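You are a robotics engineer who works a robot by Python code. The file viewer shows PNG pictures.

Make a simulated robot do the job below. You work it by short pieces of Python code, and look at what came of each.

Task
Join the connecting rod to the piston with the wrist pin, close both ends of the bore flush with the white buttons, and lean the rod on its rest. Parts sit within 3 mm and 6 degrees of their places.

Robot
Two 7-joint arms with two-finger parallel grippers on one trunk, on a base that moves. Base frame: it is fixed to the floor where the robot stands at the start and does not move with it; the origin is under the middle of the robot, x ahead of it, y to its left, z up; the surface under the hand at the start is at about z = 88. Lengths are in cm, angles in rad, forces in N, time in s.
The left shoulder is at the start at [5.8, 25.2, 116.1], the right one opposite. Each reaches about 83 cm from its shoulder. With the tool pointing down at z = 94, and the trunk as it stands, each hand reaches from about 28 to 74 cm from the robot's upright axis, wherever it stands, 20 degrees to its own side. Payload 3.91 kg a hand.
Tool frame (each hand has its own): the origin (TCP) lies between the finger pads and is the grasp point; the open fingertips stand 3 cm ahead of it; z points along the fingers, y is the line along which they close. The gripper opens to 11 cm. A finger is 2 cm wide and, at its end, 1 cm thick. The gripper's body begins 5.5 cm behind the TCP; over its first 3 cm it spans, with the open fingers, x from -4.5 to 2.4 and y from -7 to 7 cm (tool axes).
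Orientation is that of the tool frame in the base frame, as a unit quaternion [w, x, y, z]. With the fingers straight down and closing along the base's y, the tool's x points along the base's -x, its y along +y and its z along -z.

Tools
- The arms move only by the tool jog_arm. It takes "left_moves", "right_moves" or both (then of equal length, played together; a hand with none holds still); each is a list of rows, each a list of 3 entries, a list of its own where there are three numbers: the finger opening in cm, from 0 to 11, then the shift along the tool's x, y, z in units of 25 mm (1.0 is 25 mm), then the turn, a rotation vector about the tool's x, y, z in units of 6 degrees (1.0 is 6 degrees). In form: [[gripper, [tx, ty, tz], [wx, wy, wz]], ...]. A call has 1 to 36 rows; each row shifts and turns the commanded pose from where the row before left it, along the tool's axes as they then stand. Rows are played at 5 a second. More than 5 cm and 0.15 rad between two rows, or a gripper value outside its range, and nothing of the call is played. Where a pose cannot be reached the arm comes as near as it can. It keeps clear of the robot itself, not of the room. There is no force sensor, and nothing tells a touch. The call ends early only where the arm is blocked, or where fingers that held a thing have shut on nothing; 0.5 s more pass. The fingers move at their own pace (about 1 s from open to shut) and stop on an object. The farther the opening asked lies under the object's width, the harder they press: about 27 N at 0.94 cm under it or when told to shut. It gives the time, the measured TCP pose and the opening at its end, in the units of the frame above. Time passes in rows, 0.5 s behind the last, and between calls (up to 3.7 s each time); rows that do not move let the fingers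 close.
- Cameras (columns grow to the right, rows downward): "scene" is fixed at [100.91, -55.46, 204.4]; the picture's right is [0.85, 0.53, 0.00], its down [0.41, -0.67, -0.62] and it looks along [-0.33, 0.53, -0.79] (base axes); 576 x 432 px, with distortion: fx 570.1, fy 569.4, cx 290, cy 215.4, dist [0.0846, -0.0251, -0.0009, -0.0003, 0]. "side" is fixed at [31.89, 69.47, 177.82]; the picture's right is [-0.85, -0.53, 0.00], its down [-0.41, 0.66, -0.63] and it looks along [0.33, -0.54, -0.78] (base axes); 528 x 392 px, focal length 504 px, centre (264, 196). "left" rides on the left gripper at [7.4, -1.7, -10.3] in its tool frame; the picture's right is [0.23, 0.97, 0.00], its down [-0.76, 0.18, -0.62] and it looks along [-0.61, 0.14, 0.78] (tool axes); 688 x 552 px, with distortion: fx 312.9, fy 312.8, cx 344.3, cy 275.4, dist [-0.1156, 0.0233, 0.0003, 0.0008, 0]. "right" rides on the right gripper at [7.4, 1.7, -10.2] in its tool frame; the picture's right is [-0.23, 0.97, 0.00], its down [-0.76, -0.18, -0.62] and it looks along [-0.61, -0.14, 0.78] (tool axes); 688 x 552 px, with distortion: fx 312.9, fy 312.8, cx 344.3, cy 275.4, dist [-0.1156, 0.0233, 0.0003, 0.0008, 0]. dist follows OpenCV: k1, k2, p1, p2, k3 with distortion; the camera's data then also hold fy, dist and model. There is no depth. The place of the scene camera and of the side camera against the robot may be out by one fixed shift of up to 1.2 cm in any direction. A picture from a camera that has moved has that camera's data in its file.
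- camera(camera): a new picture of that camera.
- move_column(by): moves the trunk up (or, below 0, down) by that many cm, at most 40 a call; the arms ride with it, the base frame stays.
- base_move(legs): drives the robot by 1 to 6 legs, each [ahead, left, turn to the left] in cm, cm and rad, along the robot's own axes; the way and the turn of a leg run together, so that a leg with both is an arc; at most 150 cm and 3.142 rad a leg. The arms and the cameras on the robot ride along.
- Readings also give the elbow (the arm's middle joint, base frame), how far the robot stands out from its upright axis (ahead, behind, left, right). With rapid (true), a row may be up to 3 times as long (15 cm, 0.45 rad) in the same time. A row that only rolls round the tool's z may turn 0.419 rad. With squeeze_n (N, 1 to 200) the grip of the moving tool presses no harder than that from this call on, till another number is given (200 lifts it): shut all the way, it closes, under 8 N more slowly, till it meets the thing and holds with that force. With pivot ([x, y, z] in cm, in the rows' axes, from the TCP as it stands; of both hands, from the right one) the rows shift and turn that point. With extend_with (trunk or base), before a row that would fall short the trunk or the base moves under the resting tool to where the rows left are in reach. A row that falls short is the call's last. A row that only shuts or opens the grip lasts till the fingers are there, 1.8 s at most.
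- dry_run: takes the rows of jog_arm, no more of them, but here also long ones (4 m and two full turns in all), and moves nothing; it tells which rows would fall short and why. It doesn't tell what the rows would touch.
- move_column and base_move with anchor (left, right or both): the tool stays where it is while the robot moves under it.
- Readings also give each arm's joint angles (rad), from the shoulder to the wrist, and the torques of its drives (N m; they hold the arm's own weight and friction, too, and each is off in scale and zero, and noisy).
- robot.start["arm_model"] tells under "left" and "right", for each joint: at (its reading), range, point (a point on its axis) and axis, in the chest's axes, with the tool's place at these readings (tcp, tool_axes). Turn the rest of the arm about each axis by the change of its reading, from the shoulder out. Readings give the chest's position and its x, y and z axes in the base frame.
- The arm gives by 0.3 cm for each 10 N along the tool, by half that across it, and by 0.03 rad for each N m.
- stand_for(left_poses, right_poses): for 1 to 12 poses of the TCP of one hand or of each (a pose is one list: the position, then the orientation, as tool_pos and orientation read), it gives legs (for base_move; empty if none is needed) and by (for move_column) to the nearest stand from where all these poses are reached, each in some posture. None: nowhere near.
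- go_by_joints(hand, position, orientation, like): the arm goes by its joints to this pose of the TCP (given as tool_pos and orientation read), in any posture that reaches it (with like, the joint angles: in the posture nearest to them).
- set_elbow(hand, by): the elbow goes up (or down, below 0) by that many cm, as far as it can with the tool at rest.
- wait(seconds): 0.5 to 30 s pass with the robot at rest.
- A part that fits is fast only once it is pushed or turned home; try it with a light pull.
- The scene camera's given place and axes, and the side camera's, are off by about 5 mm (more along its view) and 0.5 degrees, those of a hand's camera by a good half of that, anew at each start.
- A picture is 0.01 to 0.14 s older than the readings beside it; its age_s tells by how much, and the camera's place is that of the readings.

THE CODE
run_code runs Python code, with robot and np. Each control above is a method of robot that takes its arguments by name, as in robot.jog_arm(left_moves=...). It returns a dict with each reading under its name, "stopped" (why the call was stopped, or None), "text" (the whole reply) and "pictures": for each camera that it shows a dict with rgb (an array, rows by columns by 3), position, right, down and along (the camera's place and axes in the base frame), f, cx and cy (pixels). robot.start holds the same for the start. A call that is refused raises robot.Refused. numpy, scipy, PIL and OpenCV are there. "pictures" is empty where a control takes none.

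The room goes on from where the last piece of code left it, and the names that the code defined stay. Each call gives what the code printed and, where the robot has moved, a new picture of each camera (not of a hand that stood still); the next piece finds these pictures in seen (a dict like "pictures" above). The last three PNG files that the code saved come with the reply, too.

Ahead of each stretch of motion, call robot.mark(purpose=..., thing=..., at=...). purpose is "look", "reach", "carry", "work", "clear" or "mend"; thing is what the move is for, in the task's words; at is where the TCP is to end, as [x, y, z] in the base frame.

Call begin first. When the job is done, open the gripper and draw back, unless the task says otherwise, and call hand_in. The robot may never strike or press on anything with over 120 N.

Request:
begin()

```text
The code runs in /workdir/runs/start0.
clock: 0.0
left_tool_pos: [37.05, 22.35, 116.57]
left_orientation: [0.001, -0.001, 1.0, -0.001]
left_gripper_width: 11.01
left_joint angles: [2.297, 0.892, -1.264, 2.107, 2.035, -1.92, 1.33]
left_joint torques: [9.0, -0.78, 5.74, -2.99, 0.0, 0.08, -0.05]
left_elbow: [27.69, 49.59, 123.81]
right_tool_pos: [41.54, -11.86, 117.42]
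right_orientation: [0.0, 0.002, 1.0, 0.0]
right_gripper_width: 11.0
right_joint angles: [2.276, 0.532, -1.274, 1.848, -1.199, 1.909, -1.721]
right_joint torques: [13.76, -1.43, 8.26, -3.17, -0.05, -0.15, -0.09]
right_elbow: [34.38, -39.38, 125.13]
trunk travel left (down, up): [-42.2, 9.2]
robot x, y, heading: [-0.04, 0.06, -0.002]
stands out: [46.2, 28.1, 56.4, 46.5]
chest position: [3.98, 0.0, 116.78]
chest axes: [[0.9107, 0.0, -0.413], [0.0, 1.0, 0.0], [0.413, 0.0, 0.9107]]
at 0 s; pictures: scene, right, left, side
```

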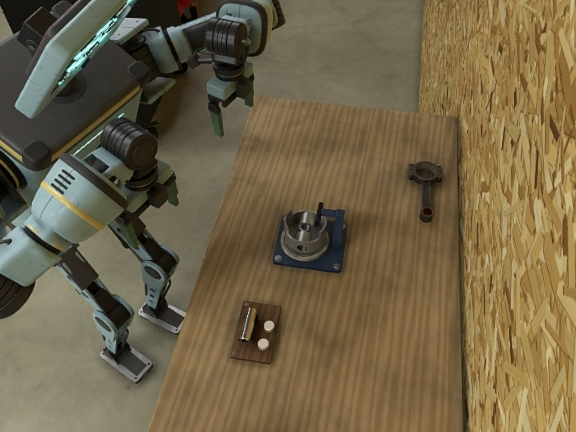

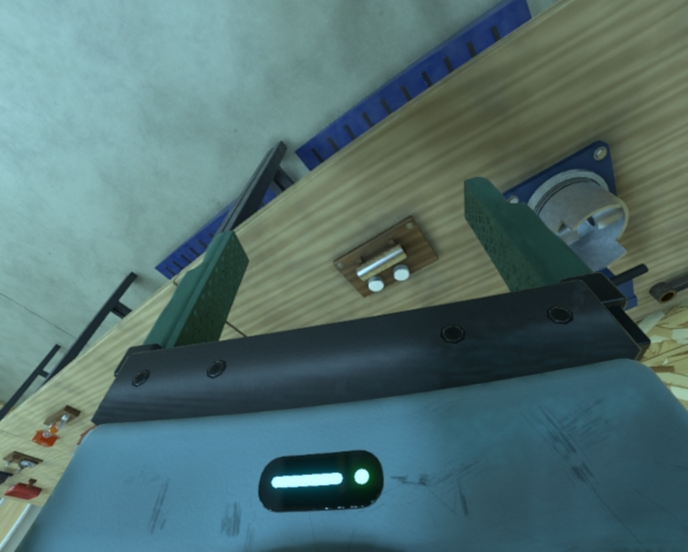

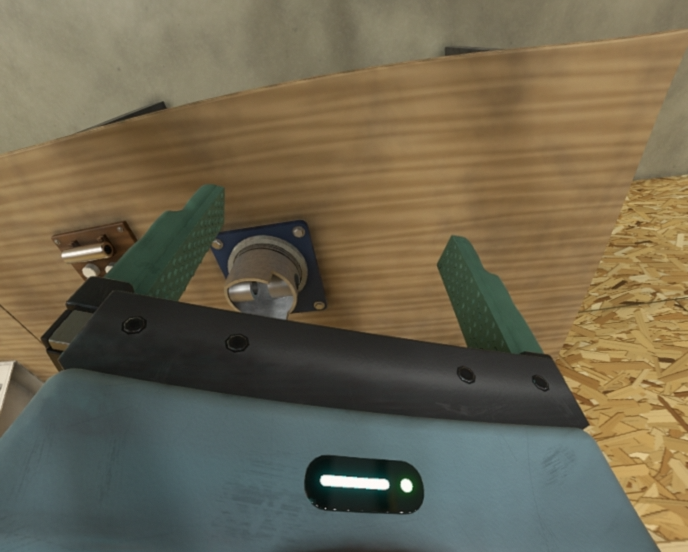

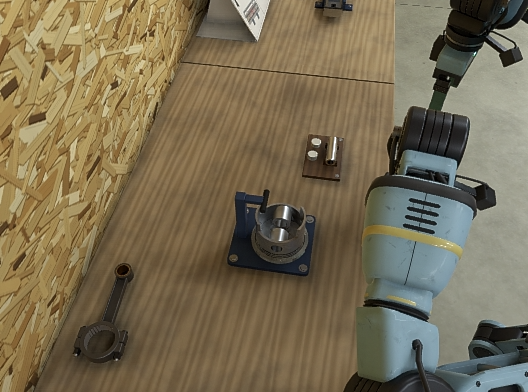

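```python
from PIL import Image
import cv2, json
S=robot.start
print(S.keys())
for k,p in S['pictures'].items():
    print(k,{a:(b if a!='rgb' else b.shape) for a,b in p.items()})
print(S['arm_model'])
def crop(p,box,s,name):
    im=Image.fromarray(np.asarray(p['rgb']).astype(np.uint8)).crop(box)
    im=im.resize((im.width*s,im.height*s),Image.BICUBIC); im.save(name)
P=S['pictures']
crop(P['scene'],(260,185,360,285),9,'a.png')
crop(P['side'],(220,180,320,280),9,'b.png')
crop(P['scene'],(215,285,305,375),9,'c.png')
```

```text
dict_keys(['stopped', 'text', 'clock', 'left_tool_pos', 'left_orientation', 'left_gripper_width', 'left_joint angles', 'left_joint torques', 'left_elbow', 'right_tool_pos', 'right_orientation', 'right_gripper_width', 'right_joint angles', 'right_joint torques', 'right_elbow', 'trunk travel left (down, up)', 'robot x, y, heading', 'stands out', 'chest position', 'chest axes', 'pictures', 'arm_model'])
scene {'position': array([100.91, -55.46, 204.4 ]), 'right': array([0.8497, 0.5273, 0.    ]), 'down': array([ 0.4141, -0.6674, -0.6189]), 'along': array([-0.3263,  0.5259, -0.7854]), 'f': 570.1, 'cx': 290.0, 'cy': 215.4, 'fy': 569.4, 'dist': array([ 0.0846, -0.0251, -0.0009, -0.0003,  0.    ]), 'model': 'radial', 'age_s': 0.091, 'rgb': (432, 576, 3)}
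right {'position': array([ 34.1 ,  -9.85, 127.76]), 'right': array([0.2301, 0.9731, 0.0012]), 'down': array([ 0.7613, -0.1808,  0.6227]), 'along': array([ 0.6062, -0.1423, -0.7825]), 'f': 312.9, 'cx': 344.3, 'cy': 275.4, 'fy': 312.8, 'dist': array([-0.1156,  0.0233,  0.0003,  0.0008,  0.    ]), 'model': 'radial', 'age_s': 0.031, 'rgb': (552, 688, 3)}
left {'position': array([ 29.58,  20.48, 126.74]), 'right': array([-2.254e-01,  9.742e-01, -4.000e-04]), 'down': array([0.7629, 0.1768, 0.6219]), 'along': array([ 0.606 ,  0.1399, -0.7831]), 'f': 312.9, 'cx': 344.3, 'cy': 275.4, 'fy': 312.8, 'dist': array([-0.1156,  0.0233,  0.0003,  0.0008,  0.    ]), 'model': 'radial', 'age_s': 0.043, 'rgb': (552, 688, 3)}
side {'position': array([ 31.89,  69.47, 177.82]), 'right': array([-0.8511, -0.525 ,  0.    ]), 'down': array([-0.4071,  0.6599, -0.6315]), 'along': array([ 0.3316, -0.5374, -0.7754]), 'f': 504.1, 'cx': 264.0, 'cy': 196.0, 'age_s': 0.073, 'rgb': (392, 528, 3)}
{'left': {'at': [2.29738, 0.89256, -1.26344, 2.10731, 2.03523, -1.91934, 1.32942], 'range': [[-1.15192, 2.96706], [-0.40143, 2.56563], [-2.56563, 2.56563], [0.03491, 2.51327], [-2.86234, 2.86234], [-2.00713, 2.00713], [-3.00197, 3.00197]], 'point': [[2.0, 18.2, 0.0], [2.0, 25.2, 0.0], [6.68, 32.97, 4.16], [18.67, 49.32, 16.03], [21.05, 41.45, 22.19], [22.4, 22.4, 30.65], [24.66, 22.39, 25.64]], 'axis': [[0.0, -1.0, 0.0], [-0.6643, 0.0, 0.7474], [-0.4689, -0.7787, -0.4168], [0.8093, -0.1899, -0.5559], [-0.0643, 0.912, -0.4051], [-0.8845, -0.2401, -0.4], [-0.4123, 0.0012, 0.9111]], 'slides': [False, False, False, False, False, False, False], 'tcp': [30.23, 22.37, 13.34], 'tool_axes': [[-0.9111, -0.001, -0.4123], [-0.0004, 1.0, -0.0015], [0.4123, -0.0012, -0.9111]]}, 'right': {'at': [2.27504, 0.53198, -1.27357, 1.84918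, -1.19939, 1.90922, -1.7202], 'range': [[-1.15192, 2.96706], [-0.40143, 2.56563], [-2.56563, 2.56563], [0.03491, 2.51327], [-2.86234, 2.86234], [-2.00713, 2.00713], [-3.00197, 3.00197]], 'point': [[2.0, -18.2, 0.0], [2.0, -25.2, 0.0], [8.56, -30.26, 5.57], [24.4, -39.61, 20.18], [26.37, -31.23, 25.8], [26.21, -11.77, 33.39], [28.49, -11.76, 28.38]], 'axis': [[0.0, -1.0, 0.0], [0.6475, 0.0, -0.7621], [0.6568, -0.5072, 0.558], [-0.7323, -0.2523, 0.6325], [-0.0074, 0.9317, 0.3631], [-0.9003, 0.1519, -0.408], [0.413, 0.002, -0.9107]], 'slides': [False, False, False, False, False, False, False], 'tcp': [34.06, -11.73, 16.09], 'tool_axes': [[-0.9107, 0.0031, -0.413], [0.002, 1.0, 0.0031], [0.413, 0.002, -0.9107]]}}
at 0 s; pictures: a.png, b.png, c.png
```

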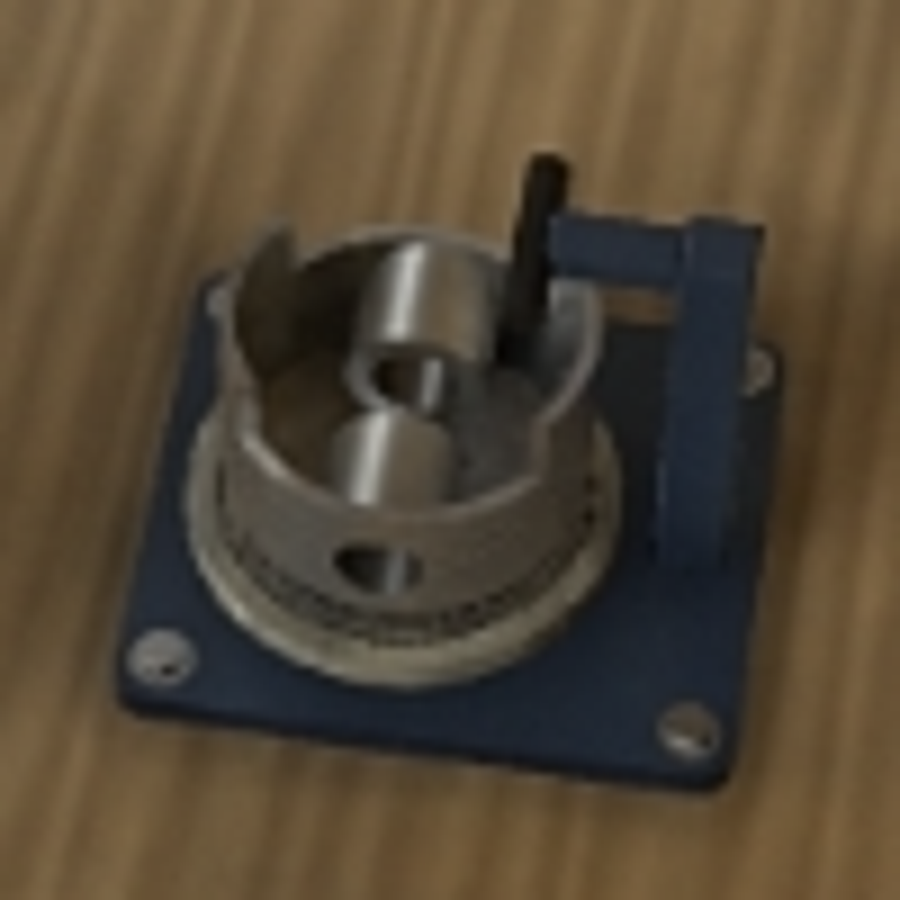

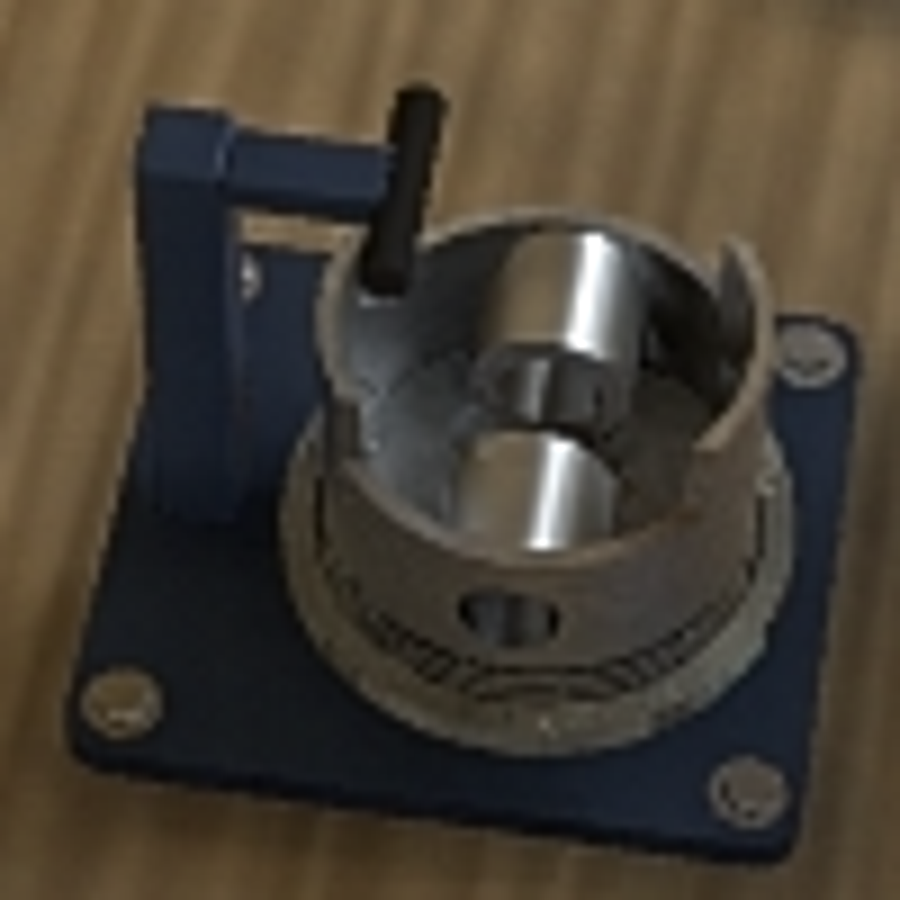

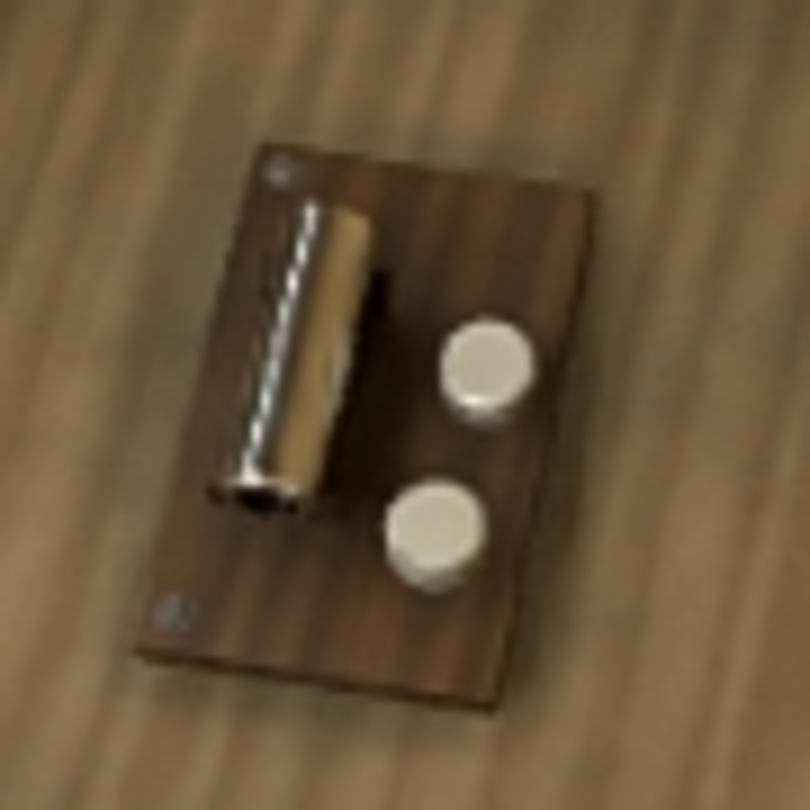

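```python
crop(P['scene'],(385,145,465,235),10,'a.png')
crop(P['side'],(60,250,160,375),8,'b.png')
crop(P['side'],(290,120,360,190),12,'c.png')
```

```text
at 0 s; pictures: a.png, b.png, c.png
```

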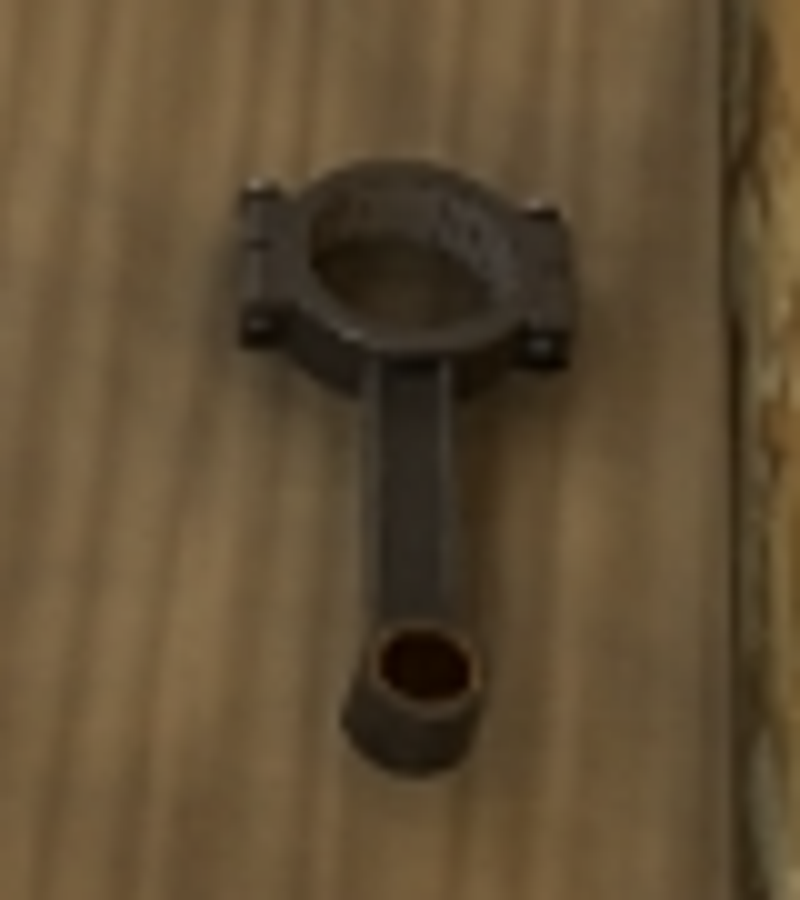

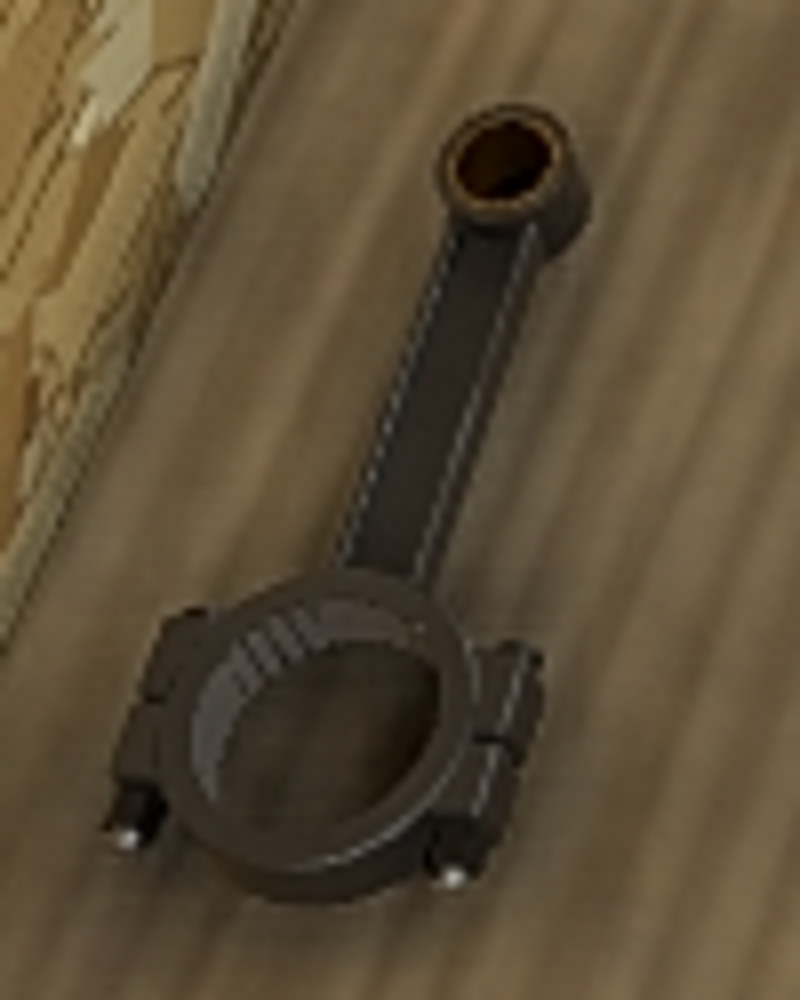

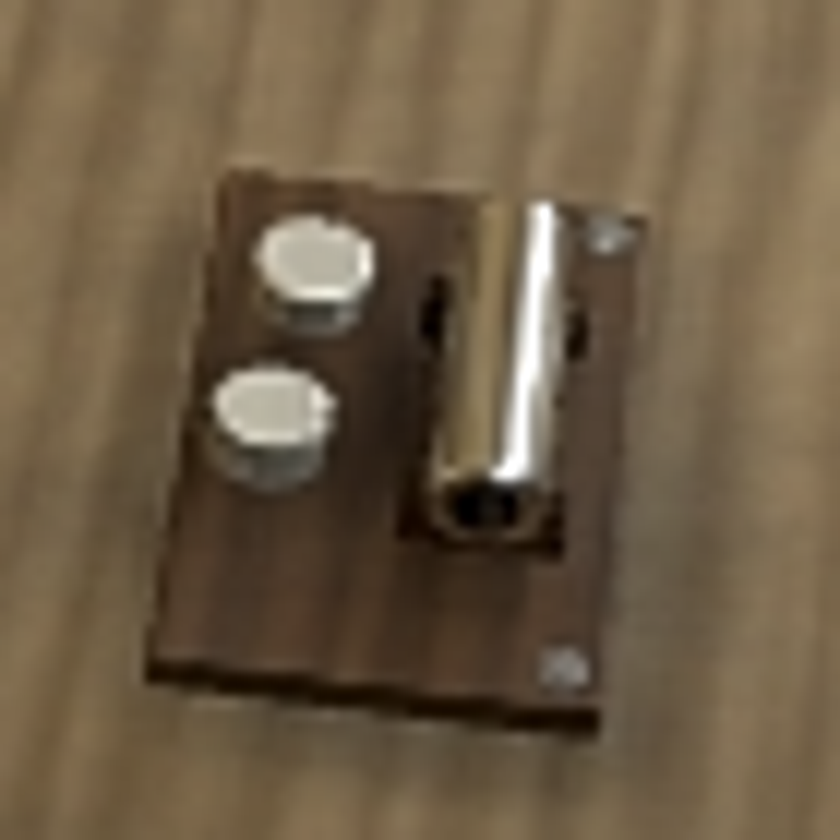

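```python
crop(P['right'],(320,200,450,310),8,'a.png')
crop(P['right'],(490,130,688,320),5,'b.png')
crop(P['left'],(200,205,340,330),7,'c.png')
```

```text
at 0 s; pictures: a.png, b.png, c.png
```

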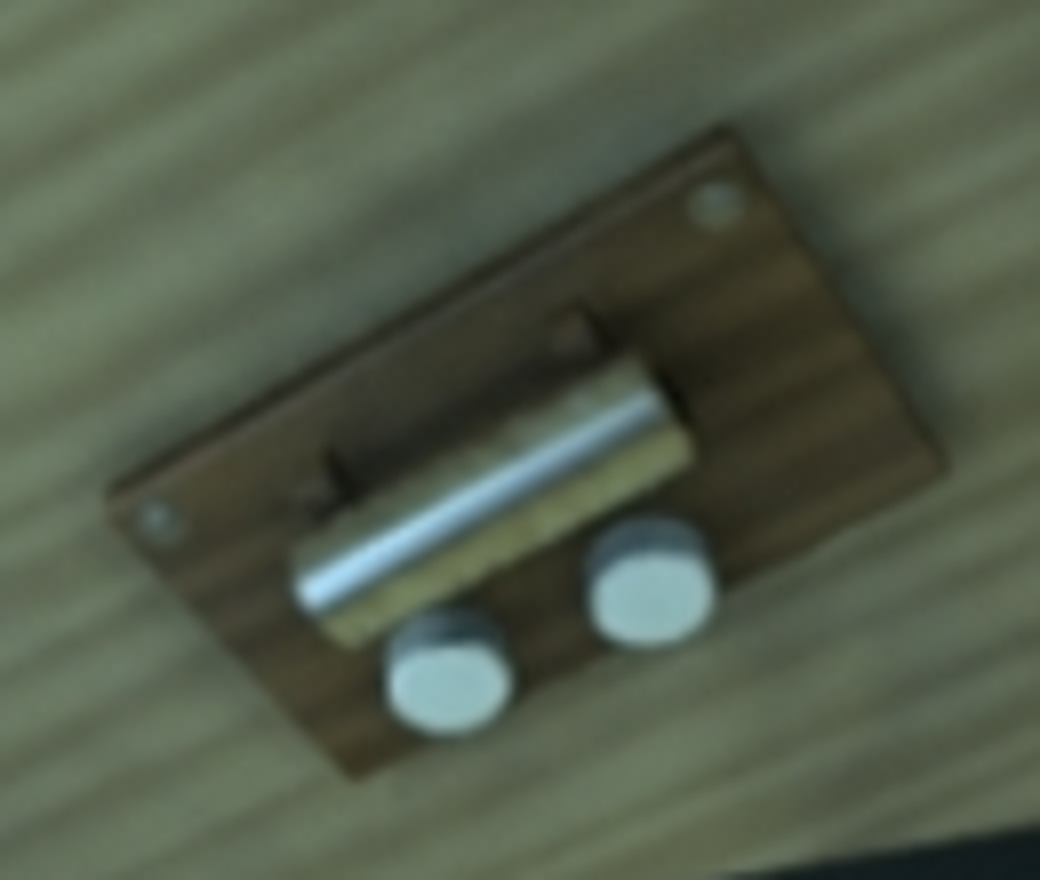

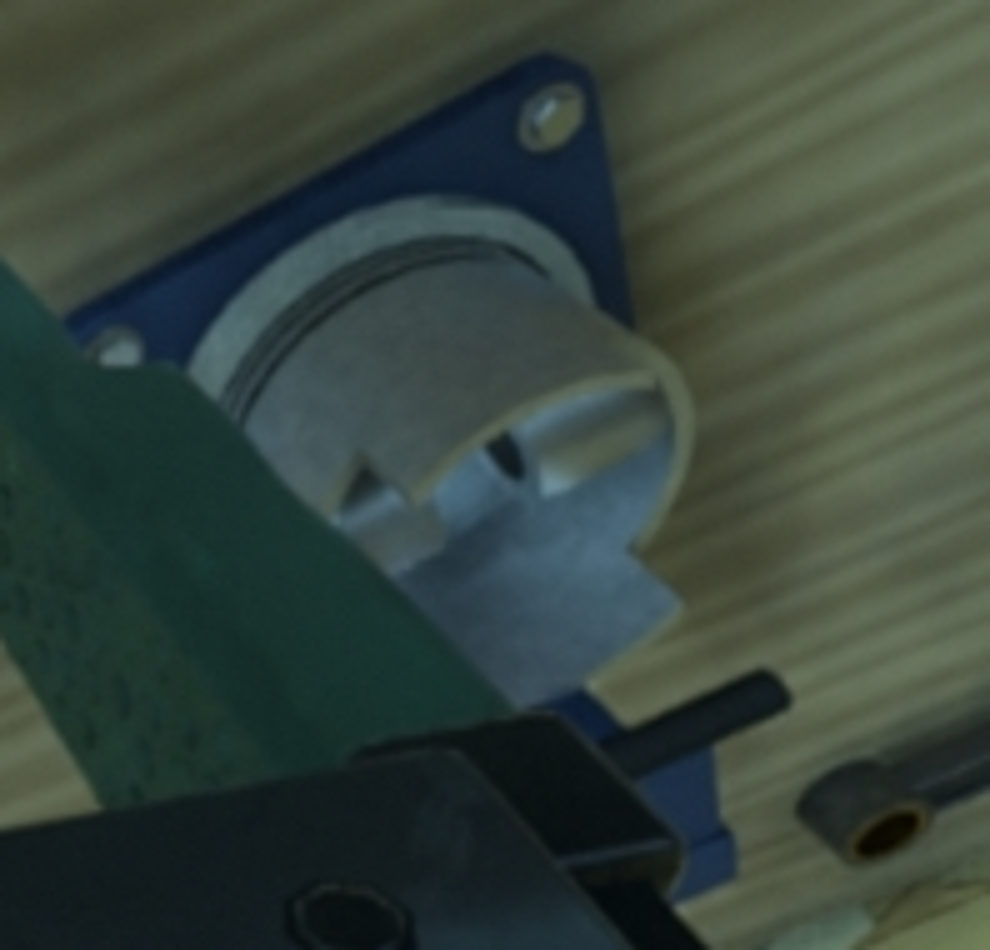

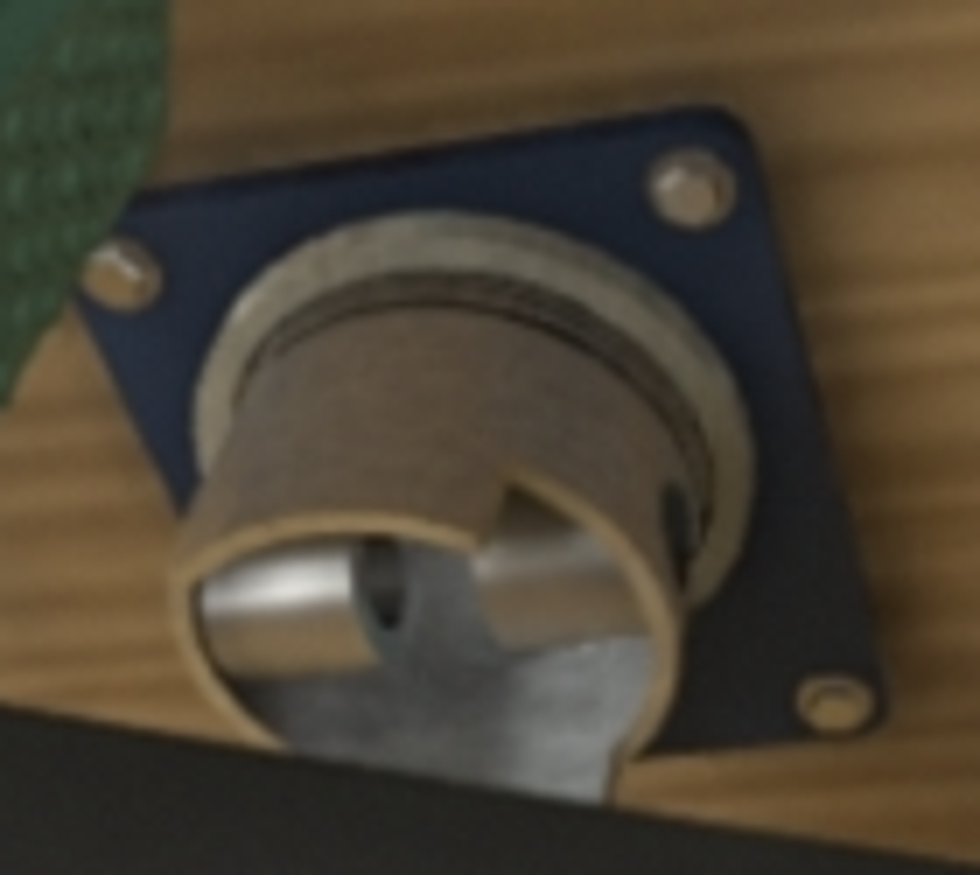

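```python
from scipy.spatial.transform import Rotation as Rot
from scipy.optimize import least_squares
np.set_printoptions(precision=3,suppress=True,linewidth=150)
def camR(p):
    M=np.array([p['right'],p['down'],p['along']],float); U,_,V=np.linalg.svd(M); return U@V
def Kd(p):
    return np.array([[p['f'],0,p['cx']],[0,p.get('fy',p['f']),p['cy']],[0,0,1.]]),np.array(p.get('dist',np.zeros(5)),float)
def pose(p,c=None):
    R=camR(p); t=np.array(p['position'],float)
    if c is not None:
        t=t+R.T@c[:3]; R=Rot.from_rotvec(c[3:6]).as_matrix()@R
    return R,t
def proj(p,X,c=None):
    R,t=pose(p,c); K,d=Kd(p)
    Y=(np.atleast_2d(X)-t)@R.T
    x=Y[:,0]/Y[:,2]; y=Y[:,1]/Y[:,2]; r2=x*x+y*y
    k=1+d[0]*r2+d[1]*r2**2+d[4]*r2**3
    xd=x*k+2*d[2]*x*y+d[3]*(r2+2*x*x); yd=y*k+d[2]*(r2+2*y*y)+2*d[3]*x*y
    o=np.stack([K[0,0]*xd+K[0,2],K[1,1]*yd+K[1,2]],1)
    return o[0] if np.ndim(X)==1 else o
def ray(p,uv,c=None):
    R,t=pose(p,c); K,d=Kd(p)
    xy=cv2.undistortPointsIter(np.array([[uv]],float),K,d,None,None,(3,100,1e-9))[0,0]
    v=R.T@np.array([xy[0],xy[1],1]); return t,v/np.linalg.norm(v)
def onz(p,uv,z,c=None):
    t,v=ray(p,uv,c); return t+v*(z-t[2])/v[2]
def tri(rs):
    A=np.zeros((3,3));b=np.zeros(3)
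    for t,v in rs:
        M=np.eye(3)-np.outer(v,v);A+=M;b+=M@t
    X=np.linalg.solve(A,b)
    return X,[round(float(np.linalg.norm(np.cross(X-t,v))),2) for t,v in rs]
def C(x0,y0,s): return lambda u,v:(x0+u/s,y0+v/s)
sa=C(260,185,9); sb=C(220,180,9); sc=C(215,285,9); sr=C(385,145,10); dr=C(60,250,8); dt=C(290,120,12); rt=C(320,200,8); rp=C(490,130,5); lp=C(200,205,7)
OBS={
'b_nm':[('scene',sa(162,657)),('side',sb(811,355)),('right',rp(117,353)),('left',lp(121,274))],
'b_np':[('side',sb(748,793)),('right',rp(552,118)),('left',lp(692,188))],
'b_fp':[('side',sb(121,703)),('left',lp(835,704)),('scene',sa(745,368))],
'but1':[('scene',sc(487,364)),('side',dt(272,406)),('right',rt(652,598))],
'but2':[('scene',sc(435,526)),('side',dt(314,258)),('right',rt(449,688))],
't_np':[('scene',sc(280,170)),('side',dt(565,667)),('right',rt(716,203))],
't_nm':[('scene',sc(173,612)),('side',dt(606,235)),('right',rt(158,522))],
'small':[('scene',sr(426,665)),('side',dr(503,162)),('right',rp(888,833))],
'big':[('scene',sr(407,257)),('side',dr(315,720))],
}
for k,o in OBS.items():
    print(k,*tri([ray(P[c],uv) for c,uv in o]))
crop(P['left'],(40,205,150,295),9,'a.png')
crop(P['side'],(185,0,285,60),9,'b.png')
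```

```text
b_nm [57.246  8.532 89.274] [0.47, 0.46, 0.66, 0.57]
b_np [52.581 19.756 89.143] [0.57, 0.59, 0.45]
b_fp [66.276 25.212 89.217] [0.28, 0.7, 0.51]
but1 [65.8   -8.035 90.253] [0.27, 0.48, 0.57]
but2 [ 67.091 -12.243  90.235] [0.25, 0.44, 0.52]
t_np [58.006 -5.794 89.213] [0.27, 0.48, 0.58]
t_nm [ 62.627 -17.023  89.168] [0.32, 0.48, 0.61]
small [82.622 40.297 90.338] [0.15, 0.61, 0.66]
big [76.734 53.195 90.595] [0.18, 0.18]
at 0 s; pictures: a.png, b.png
```

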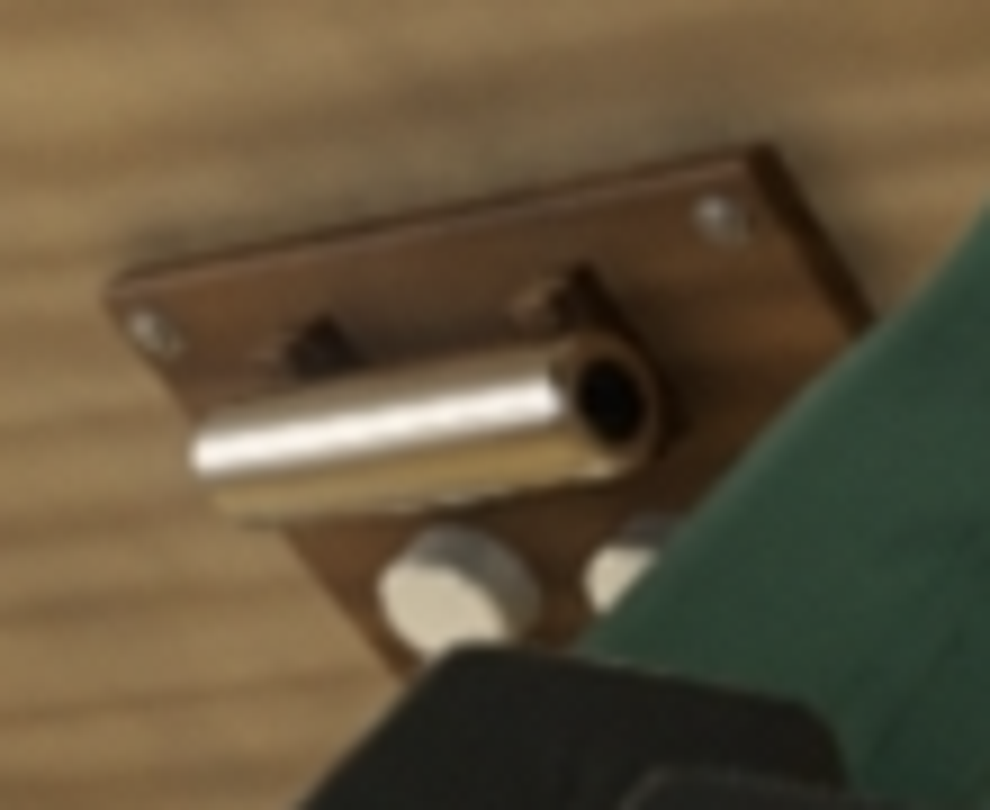

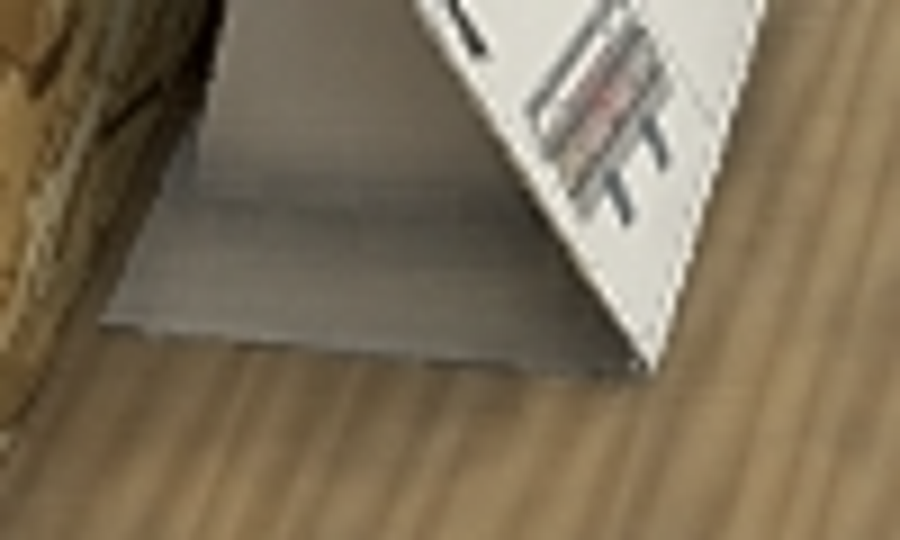

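```python
def avgpic(name,n=6):
    ps=[robot.camera(camera=name)['pictures'][name] for i in range(n)]
    p=dict(ps[-1]); A=np.array([q['rgb'] for q in ps],float); p['rgb']=A.mean(0); p['sd']=A.std(0).mean(); return p
P0={k:avgpic(k,4) for k in ['scene','side','left','right']}
for k in P0: print(k,P0[k]['sd'],P0[k]['position'],P0[k]['along'],np.abs(P0[k]['rgb']-P[k]['rgb']).mean())
r=robot.camera(camera='left'); print(r['text'])
crop(P0['scene'],(0,0,300,400),3,'a.png')
crop(P0['side'],(330,0,528,392),3,'b.png')
crop(P0['scene'],(380,80,520,432),3,'c.png')
```

```text
scene 0.6022599734694704 [100.91 -55.46 204.4 ] [-0.326  0.526 -0.785] 0.677799345207476
side 0.6111769889499875 [ 31.89  69.47 177.82] [ 0.332 -0.537 -0.775] 0.790422158446712
left 2.569685922861276 [ 29.58  20.48 126.74] [ 0.606  0.14  -0.783] 3.7768726389591056
right 4.8747277638747395 [ 34.1   -9.85 127.76] [ 0.606 -0.142 -0.782] 1.7768502573446803
taken
at 0 s; pictures: a.png, b.png, c.png
```

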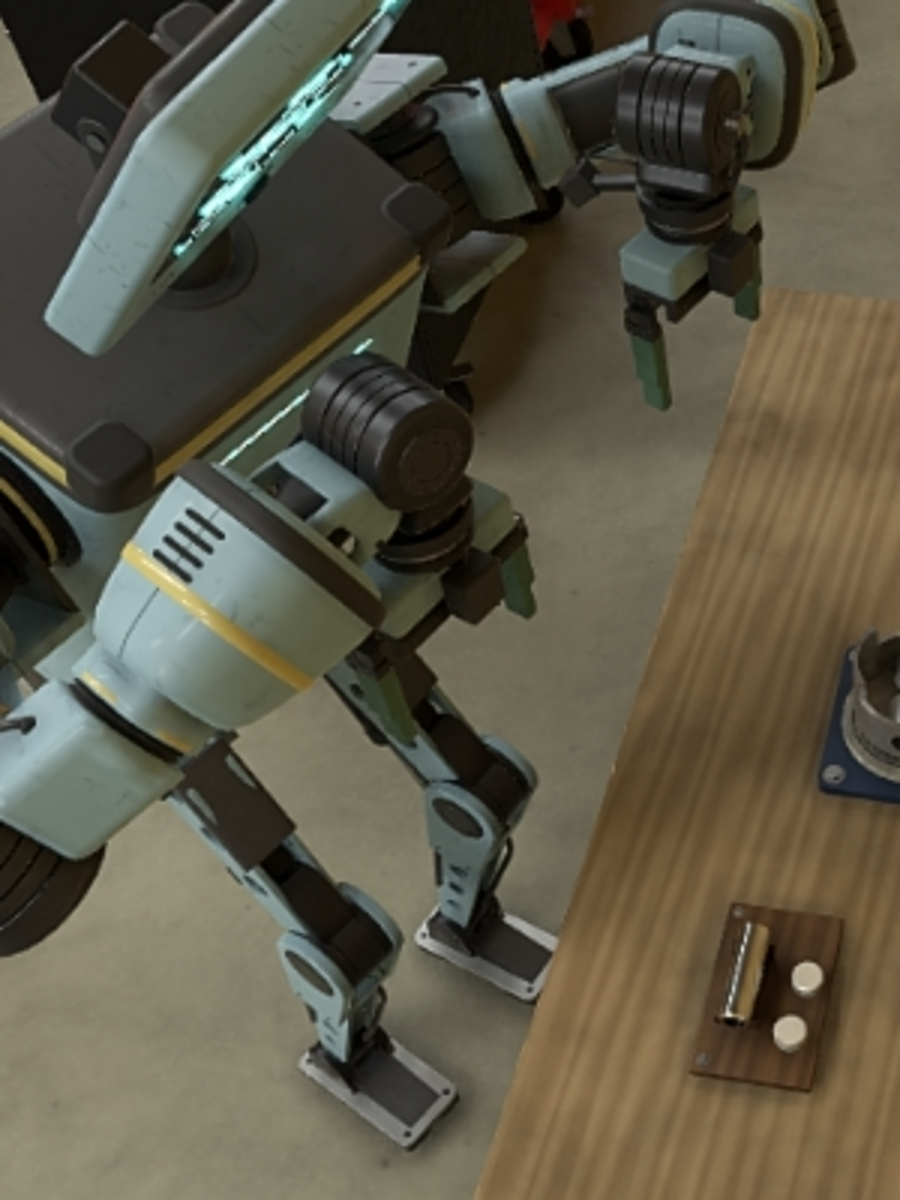

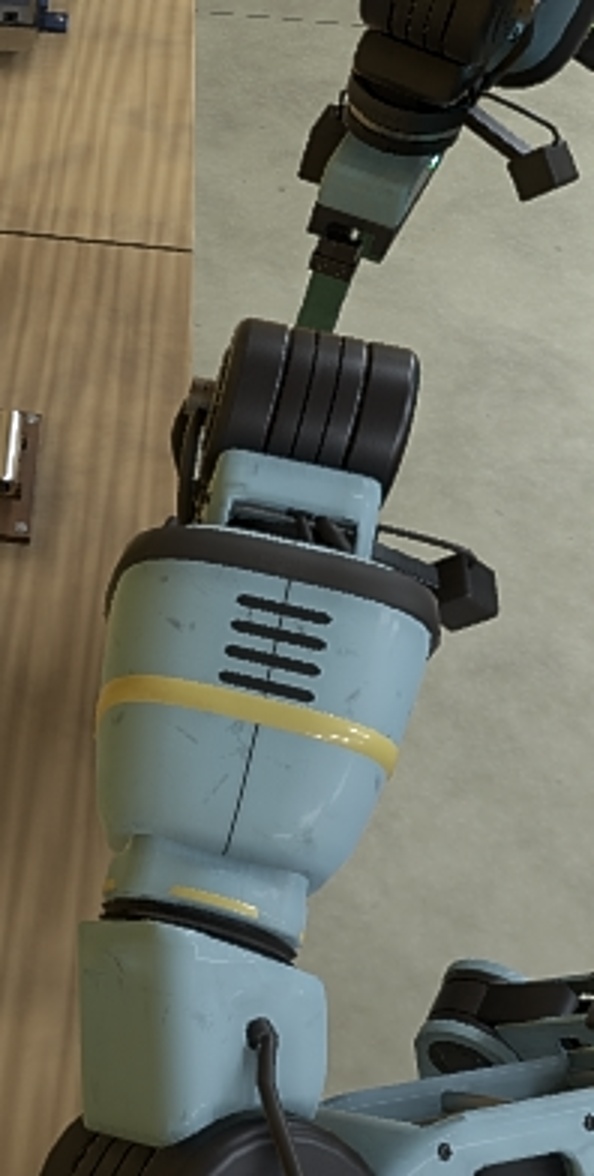

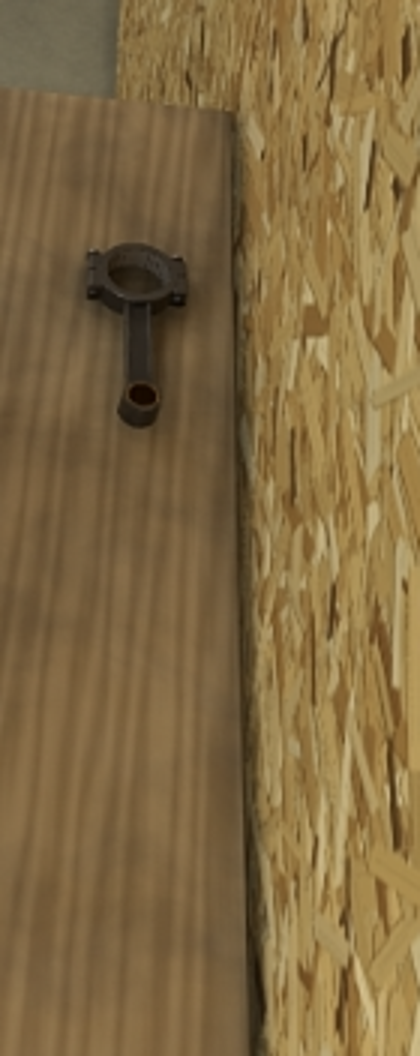

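```python
lt=C(40,205,9)
OBS['t_np'].append(('left',lt(721,219))); OBS['t_nm'].append(('left',lt(153,334))); OBS['but2'].append(('left',lt(443,611)))
OBS['pin_p']=[('left',lt(611,400)),('side',dt(487,505))]
OBS['sk_np']=[('left',lp(480,545)),('right',rp(658,380)),('side',sb(702,447))]
OBS['sk_nm']=[('right',rp(413,501)),('side',sb(728,243)),('scene',sa(283,226))]
OBS['b_fp']=OBS['b_fp'][:2]
cams=['scene','side','left','right']
names=list(OBS)
X0=np.array([tri([ray(P[c],uv) for c,uv in OBS[k]])[0] for k in names])
sig={'scene':[.7,.7,.9,.007,.007,.007],'side':[.7,.7,.9,.007,.007,.007],'left':[.2,.2,.3,.004,.004,.004],'right':[.2,.2,.3,.004,.004,.004]}
def res(x):
    cc={c:x[6*i:6*i+6] for i,c in enumerate(cams)}; X=x[24:].reshape(-1,3); r=[]
    for k,Xk in zip(names,X):
        for c,uv in OBS[k]: r+=list((proj(P[c],Xk,cc[c])-uv)/0.4)
    for c in cams: r+=list(cc[c]/sig[c])
    return np.array(r)
s=least_squares(res,np.r_[np.zeros(24),X0.ravel()],loss='soft_l1')
CC={c:s.x[6*i:6*i+6] for i,c in enumerate(cams)}; print(CC, np.sqrt(np.mean(s.fun**2)))
XX=dict(zip(names,s.x[24:].reshape(-1,3)))
e=[onz(P['scene'],(u/3,v/3),88,CC['scene']) for u,v in [(768,290),(613,770),(475,1198)]]
e2=[onz(P['scene'],(380+u/3,80+v/3),88,CC['scene']) for u,v in [(233,112),(238,500),(250,1050)]]
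d=e[0]-e[2]; TH=np.arctan2(-d[0],d[1]); print(np.degrees(TH)); d=e2[0]-e2[2]; print(np.degrees(np.arctan2(-d[0],d[1])))
B=Rot.from_rotvec([0,0,TH]).as_matrix()
for k in names: print(k,XX[k],B.T@XX[k])
print([B.T@x for x in e+e2])
print([B.T@onz(P['side'],uv,88,CC['side']) for uv in [(330+194/3,0),(330+192/3,250/3),(60+305/8,250),(60,250+665/8)]])
print('wall foot',[B.T@onz(P['scene'],uv,0,CC['scene']) for uv in [(380+116/3,80+95/3),(424,0)]])
```

```text
{'scene': array([-0.618,  0.267,  0.225,  0.   ,  0.001, -0.001]), 'side': array([ 0.488,  0.471,  1.055, -0.001, -0.003,  0.001]), 'left': array([ 0.385,  0.019, -0.124, -0.002, -0.003,  0.003]), 'right': array([-0.112,  0.147,  0.201,  0.002,  0.002, -0.003])} 4.557797563578207
21.94696511040708
22.122005219341958
b_nm [56.956  8.42  89.209] [ 55.975 -13.478  89.209]
b_np [52.419 19.771 89.135] [56.01  -1.253 89.135]
b_fp [65.63  25.132 89.166] [70.267 -1.219 89.166]
but1 [65.363 -8.371 90.23 ] [ 57.497 -32.194  90.23 ]
but2 [ 66.629 -12.567  90.186] [ 57.104 -36.559  90.186]
t_np [57.634 -6.113 89.154] [ 51.172 -27.211  89.154]
t_nm [ 62.217 -17.331  89.149] [ 51.231 -39.328  89.149]
small [82.103 39.577 90.377] [90.945  6.023 90.377]
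big [76.047 52.642 90.167] [90.211 20.405 90.167]
pin_p [60.224 -7.432 91.046] [ 53.082 -29.402  91.046]
sk_np [55.325 17.435 97.516] [57.832 -4.506 97.516]
sk_nm [57.65  12.232 97.292] [ 58.043 -10.201  97.292]
[array([38.102, 44.937, 88.   ]), array([ 37.981, -15.527,  88.   ]), array([ 38.102, -51.159,  88.   ]), array([99.068, 45.651, 88.   ]), array([99.268, -1.874, 88.   ]), array([ 99.349, -46.618,  88.   ])]
[array([  38.267, -109.737,   88.   ]), array([ 38.177, -65.275,  88.   ]), array([98.673,  0.965, 88.   ]), array([98.815, 19.574, 88.   ])]
wall foot [array([ 99.362, 149.217,   0.   ]), array([ 98.388, 254.948,   0.   ])]
at 0 s; pictures: none, as the robot has not moved
```

```python
for k in names:
    print(k,[(c,np.round(proj(P[c],XX[k],CC[c])-uv,2).tolist()) for c,uv in OBS[k]])
```

```text
b_nm [('scene', [0.09, -0.63]), ('side', [-0.17, 0.2]), ('right', [-0.07, 0.29]), ('left', [-0.14, -0.39])]
b_np [('side', [-0.13, -0.01]), ('right', [0.03, -0.09]), ('left', [-0.09, 0.01])]
b_fp [('side', [-0.04, -0.22]), ('left', [0.12, -0.12])]
but1 [('scene', [0.02, -0.04]), ('side', [-0.05, -0.03]), ('right', [-0.04, -0.03])]
but2 [('scene', [0.06, -0.06]), ('side', [-0.01, -0.15]), ('right', [-0.16, -0.45]), ('left', [0.04, 0.31])]
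t_np [('scene', [0.2, -0.06]), ('side', [0.03, 0.09]), ('right', [-0.08, -0.11]), ('left', [-0.08, 0.09])]
t_nm [('scene', [-0.08, 0.09]), ('side', [0.17, -0.16]), ('right', [0.19, 0.26]), ('left', [0.1, -0.26])]
small [('scene', [-0.12, 0.07]), ('side', [-0.05, 0.04]), ('right', [0.02, 0.06])]
big [('scene', [0.28, -0.05]), ('side', [0.17, 0.03])]
pin_p [('left', [-0.08, 0.04]), ('side', [-0.04, 0.17])]
sk_np [('left', [0.26, 0.22]), ('right', [-0.15, -0.06]), ('side', [0.32, -0.1])]
sk_nm [('right', [0.22, 0.13]), ('side', [-0.1, 0.13]), ('scene', [-2.72, 17.73])]
at 0 s; pictures: none, as the robot has not moved
```

```python
OBS['sk_np'].append(OBS['sk_nm'].pop())
s=least_squares(res,s.x,loss='soft_l1')
CC={c:s.x[6*i:6*i+6] for i,c in enumerate(cams)}; print(CC, np.sqrt(np.mean(s.fun**2)))
XX=dict(zip(names,s.x[24:].reshape(-1,3)))
TH=np.radians(22.0); B=Rot.from_rotvec([0,0,TH]).as_matrix()
for k in names: print(k,B.T@XX[k])
W=lambda X: np.asarray(X,float)@B.T   # bench->base
Bn=lambda X: np.asarray(X,float)@B
def circ(c,ax,r,n=72,a0=0,a1=2*np.pi):
    ax=np.array(ax,float); ax/=np.linalg.norm(ax)
    e1=np.array([1.,0,0]) if abs(ax[0])<.9 else np.array([0,1.,0]); e1=e1-ax*(e1@ax); e1/=np.linalg.norm(e1); e2=np.cross(ax,e1)
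    a=np.linspace(a0,a1,n); return np.array(c,float)+r*(np.outer(np.cos(a),e1)+np.outer(np.sin(a),e2))
COL=[(255,0,0),(0,255,0),(0,255,255),(255,255,0),(255,0,255),(255,128,0)]
def over(p,c,curves,box,s,name=None,gam=0.75,dots=True):
    a=np.clip(np.asarray(p['rgb'],float),0,255)[box[1]:box[3],box[0]:box[2]]
    a=cv2.resize((255*(a/255)**gam).astype(np.float32),None,fx=s,fy=s,interpolation=cv2.INTER_CUBIC)
    a=np.ascontiguousarray(np.clip(a,0,255).astype(np.uint8))
    for i,cv in enumerate(curves):
        uv=(proj(p,W(np.atleast_2d(cv)),c)-box[:2])*s
        for q in uv:
            if np.all(np.abs(q)<5000): cv2.circle(a,(int(q[0]*8),int(q[1]*8)),10,COL[i%6],-1,cv2.LINE_AA,3)
    if name: Image.fromarray(a).save(name)
    return a
def line(a,b,n=20): return np.linspace(np.array(a,float),np.array(b,float),n)
def onplane(p,uv,axis,val,c=None):
    t,v=ray(p,uv,c); t=Bn(t); v=Bn(v); return t+v*(val-t[axis])/v[axis]
pc=[61.4,-7.36]; Rp=4.5
print(onplane(P['scene'],sa(378,570),1,pc[1]-Rp,CC['scene']),onplane(P['side'],sb(509,619),1,pc[1]+Rp,CC['side']))
def hole(pc,Rp,zb,rb,sg,n=36):
    a=np.linspace(0,2*np.pi,n,endpoint=False); u=rb*np.cos(a); return np.stack([pc[0]+u,pc[1]+sg*np.sqrt(Rp**2-u*u),zb+rb*np.sin(a)],1)
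def pist(pc,Rp,zb,rb,zt,zl,g=1.2,ro=1.6):
    return [circ([*pc,zt],[0,0,1],Rp),circ([*pc,zl],[0,0,1],Rp),hole(pc,Rp,zb,rb,1),hole(pc,Rp,zb,rb,-1),np.r_[circ([pc[0],pc[1]+g,zb],[0,1,0],rb,30),circ([pc[0],pc[1]+g,zb],[0,1,0],ro,30)],np.r_[circ([pc[0],pc[1]-g,zb],[0,1,0],rb,30),circ([pc[0],pc[1]-g,zb],[0,1,0],ro,30)]]
cv=pist(pc,Rp,92.9,1.0,97.4,95.7)
over(P0['scene'],CC['scene'],cv,(270,200,340,270),13,'a.png')
over(P0['side'],CC['side'],cv,(245,195,315,270),13,'b.png')
over(P0['left'],CC['left'],cv,(215,225,315,325),9,'c.png');
```

```text
{'scene': array([-0.2  , -0.004,  0.12 ,  0.   ,  0.004, -0.007]), 'side': array([ 0.528,  0.162,  0.989,  0.   , -0.004, -0.   ]), 'left': array([ 0.266,  0.029, -0.17 , -0.001, -0.003,  0.003]), 'right': array([-0.108,  0.079,  0.323,  0.003,  0.001, -0.004])} 0.4683500676098592
b_nm [ 55.838 -13.571  89.46 ]
b_np [55.925 -1.424 89.293]
b_fp [70.162 -1.415 89.297]
but1 [ 57.296 -32.141  90.527]
but2 [ 56.896 -36.481  90.495]
t_np [ 50.999 -27.172  89.49 ]
t_nm [ 51.037 -39.202  89.484]
small [90.843  5.828 90.544]
big [90.158 20.191 90.368]
pin_p [ 52.906 -29.371  91.339]
sk_np [57.731 -4.68  97.633]
sk_nm [ 57.877 -10.365  97.447]
[ 61.45  -11.86   92.442] [61.563 -2.86  92.687]
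at 0 s; pictures: a.png, b.png, c.png
```

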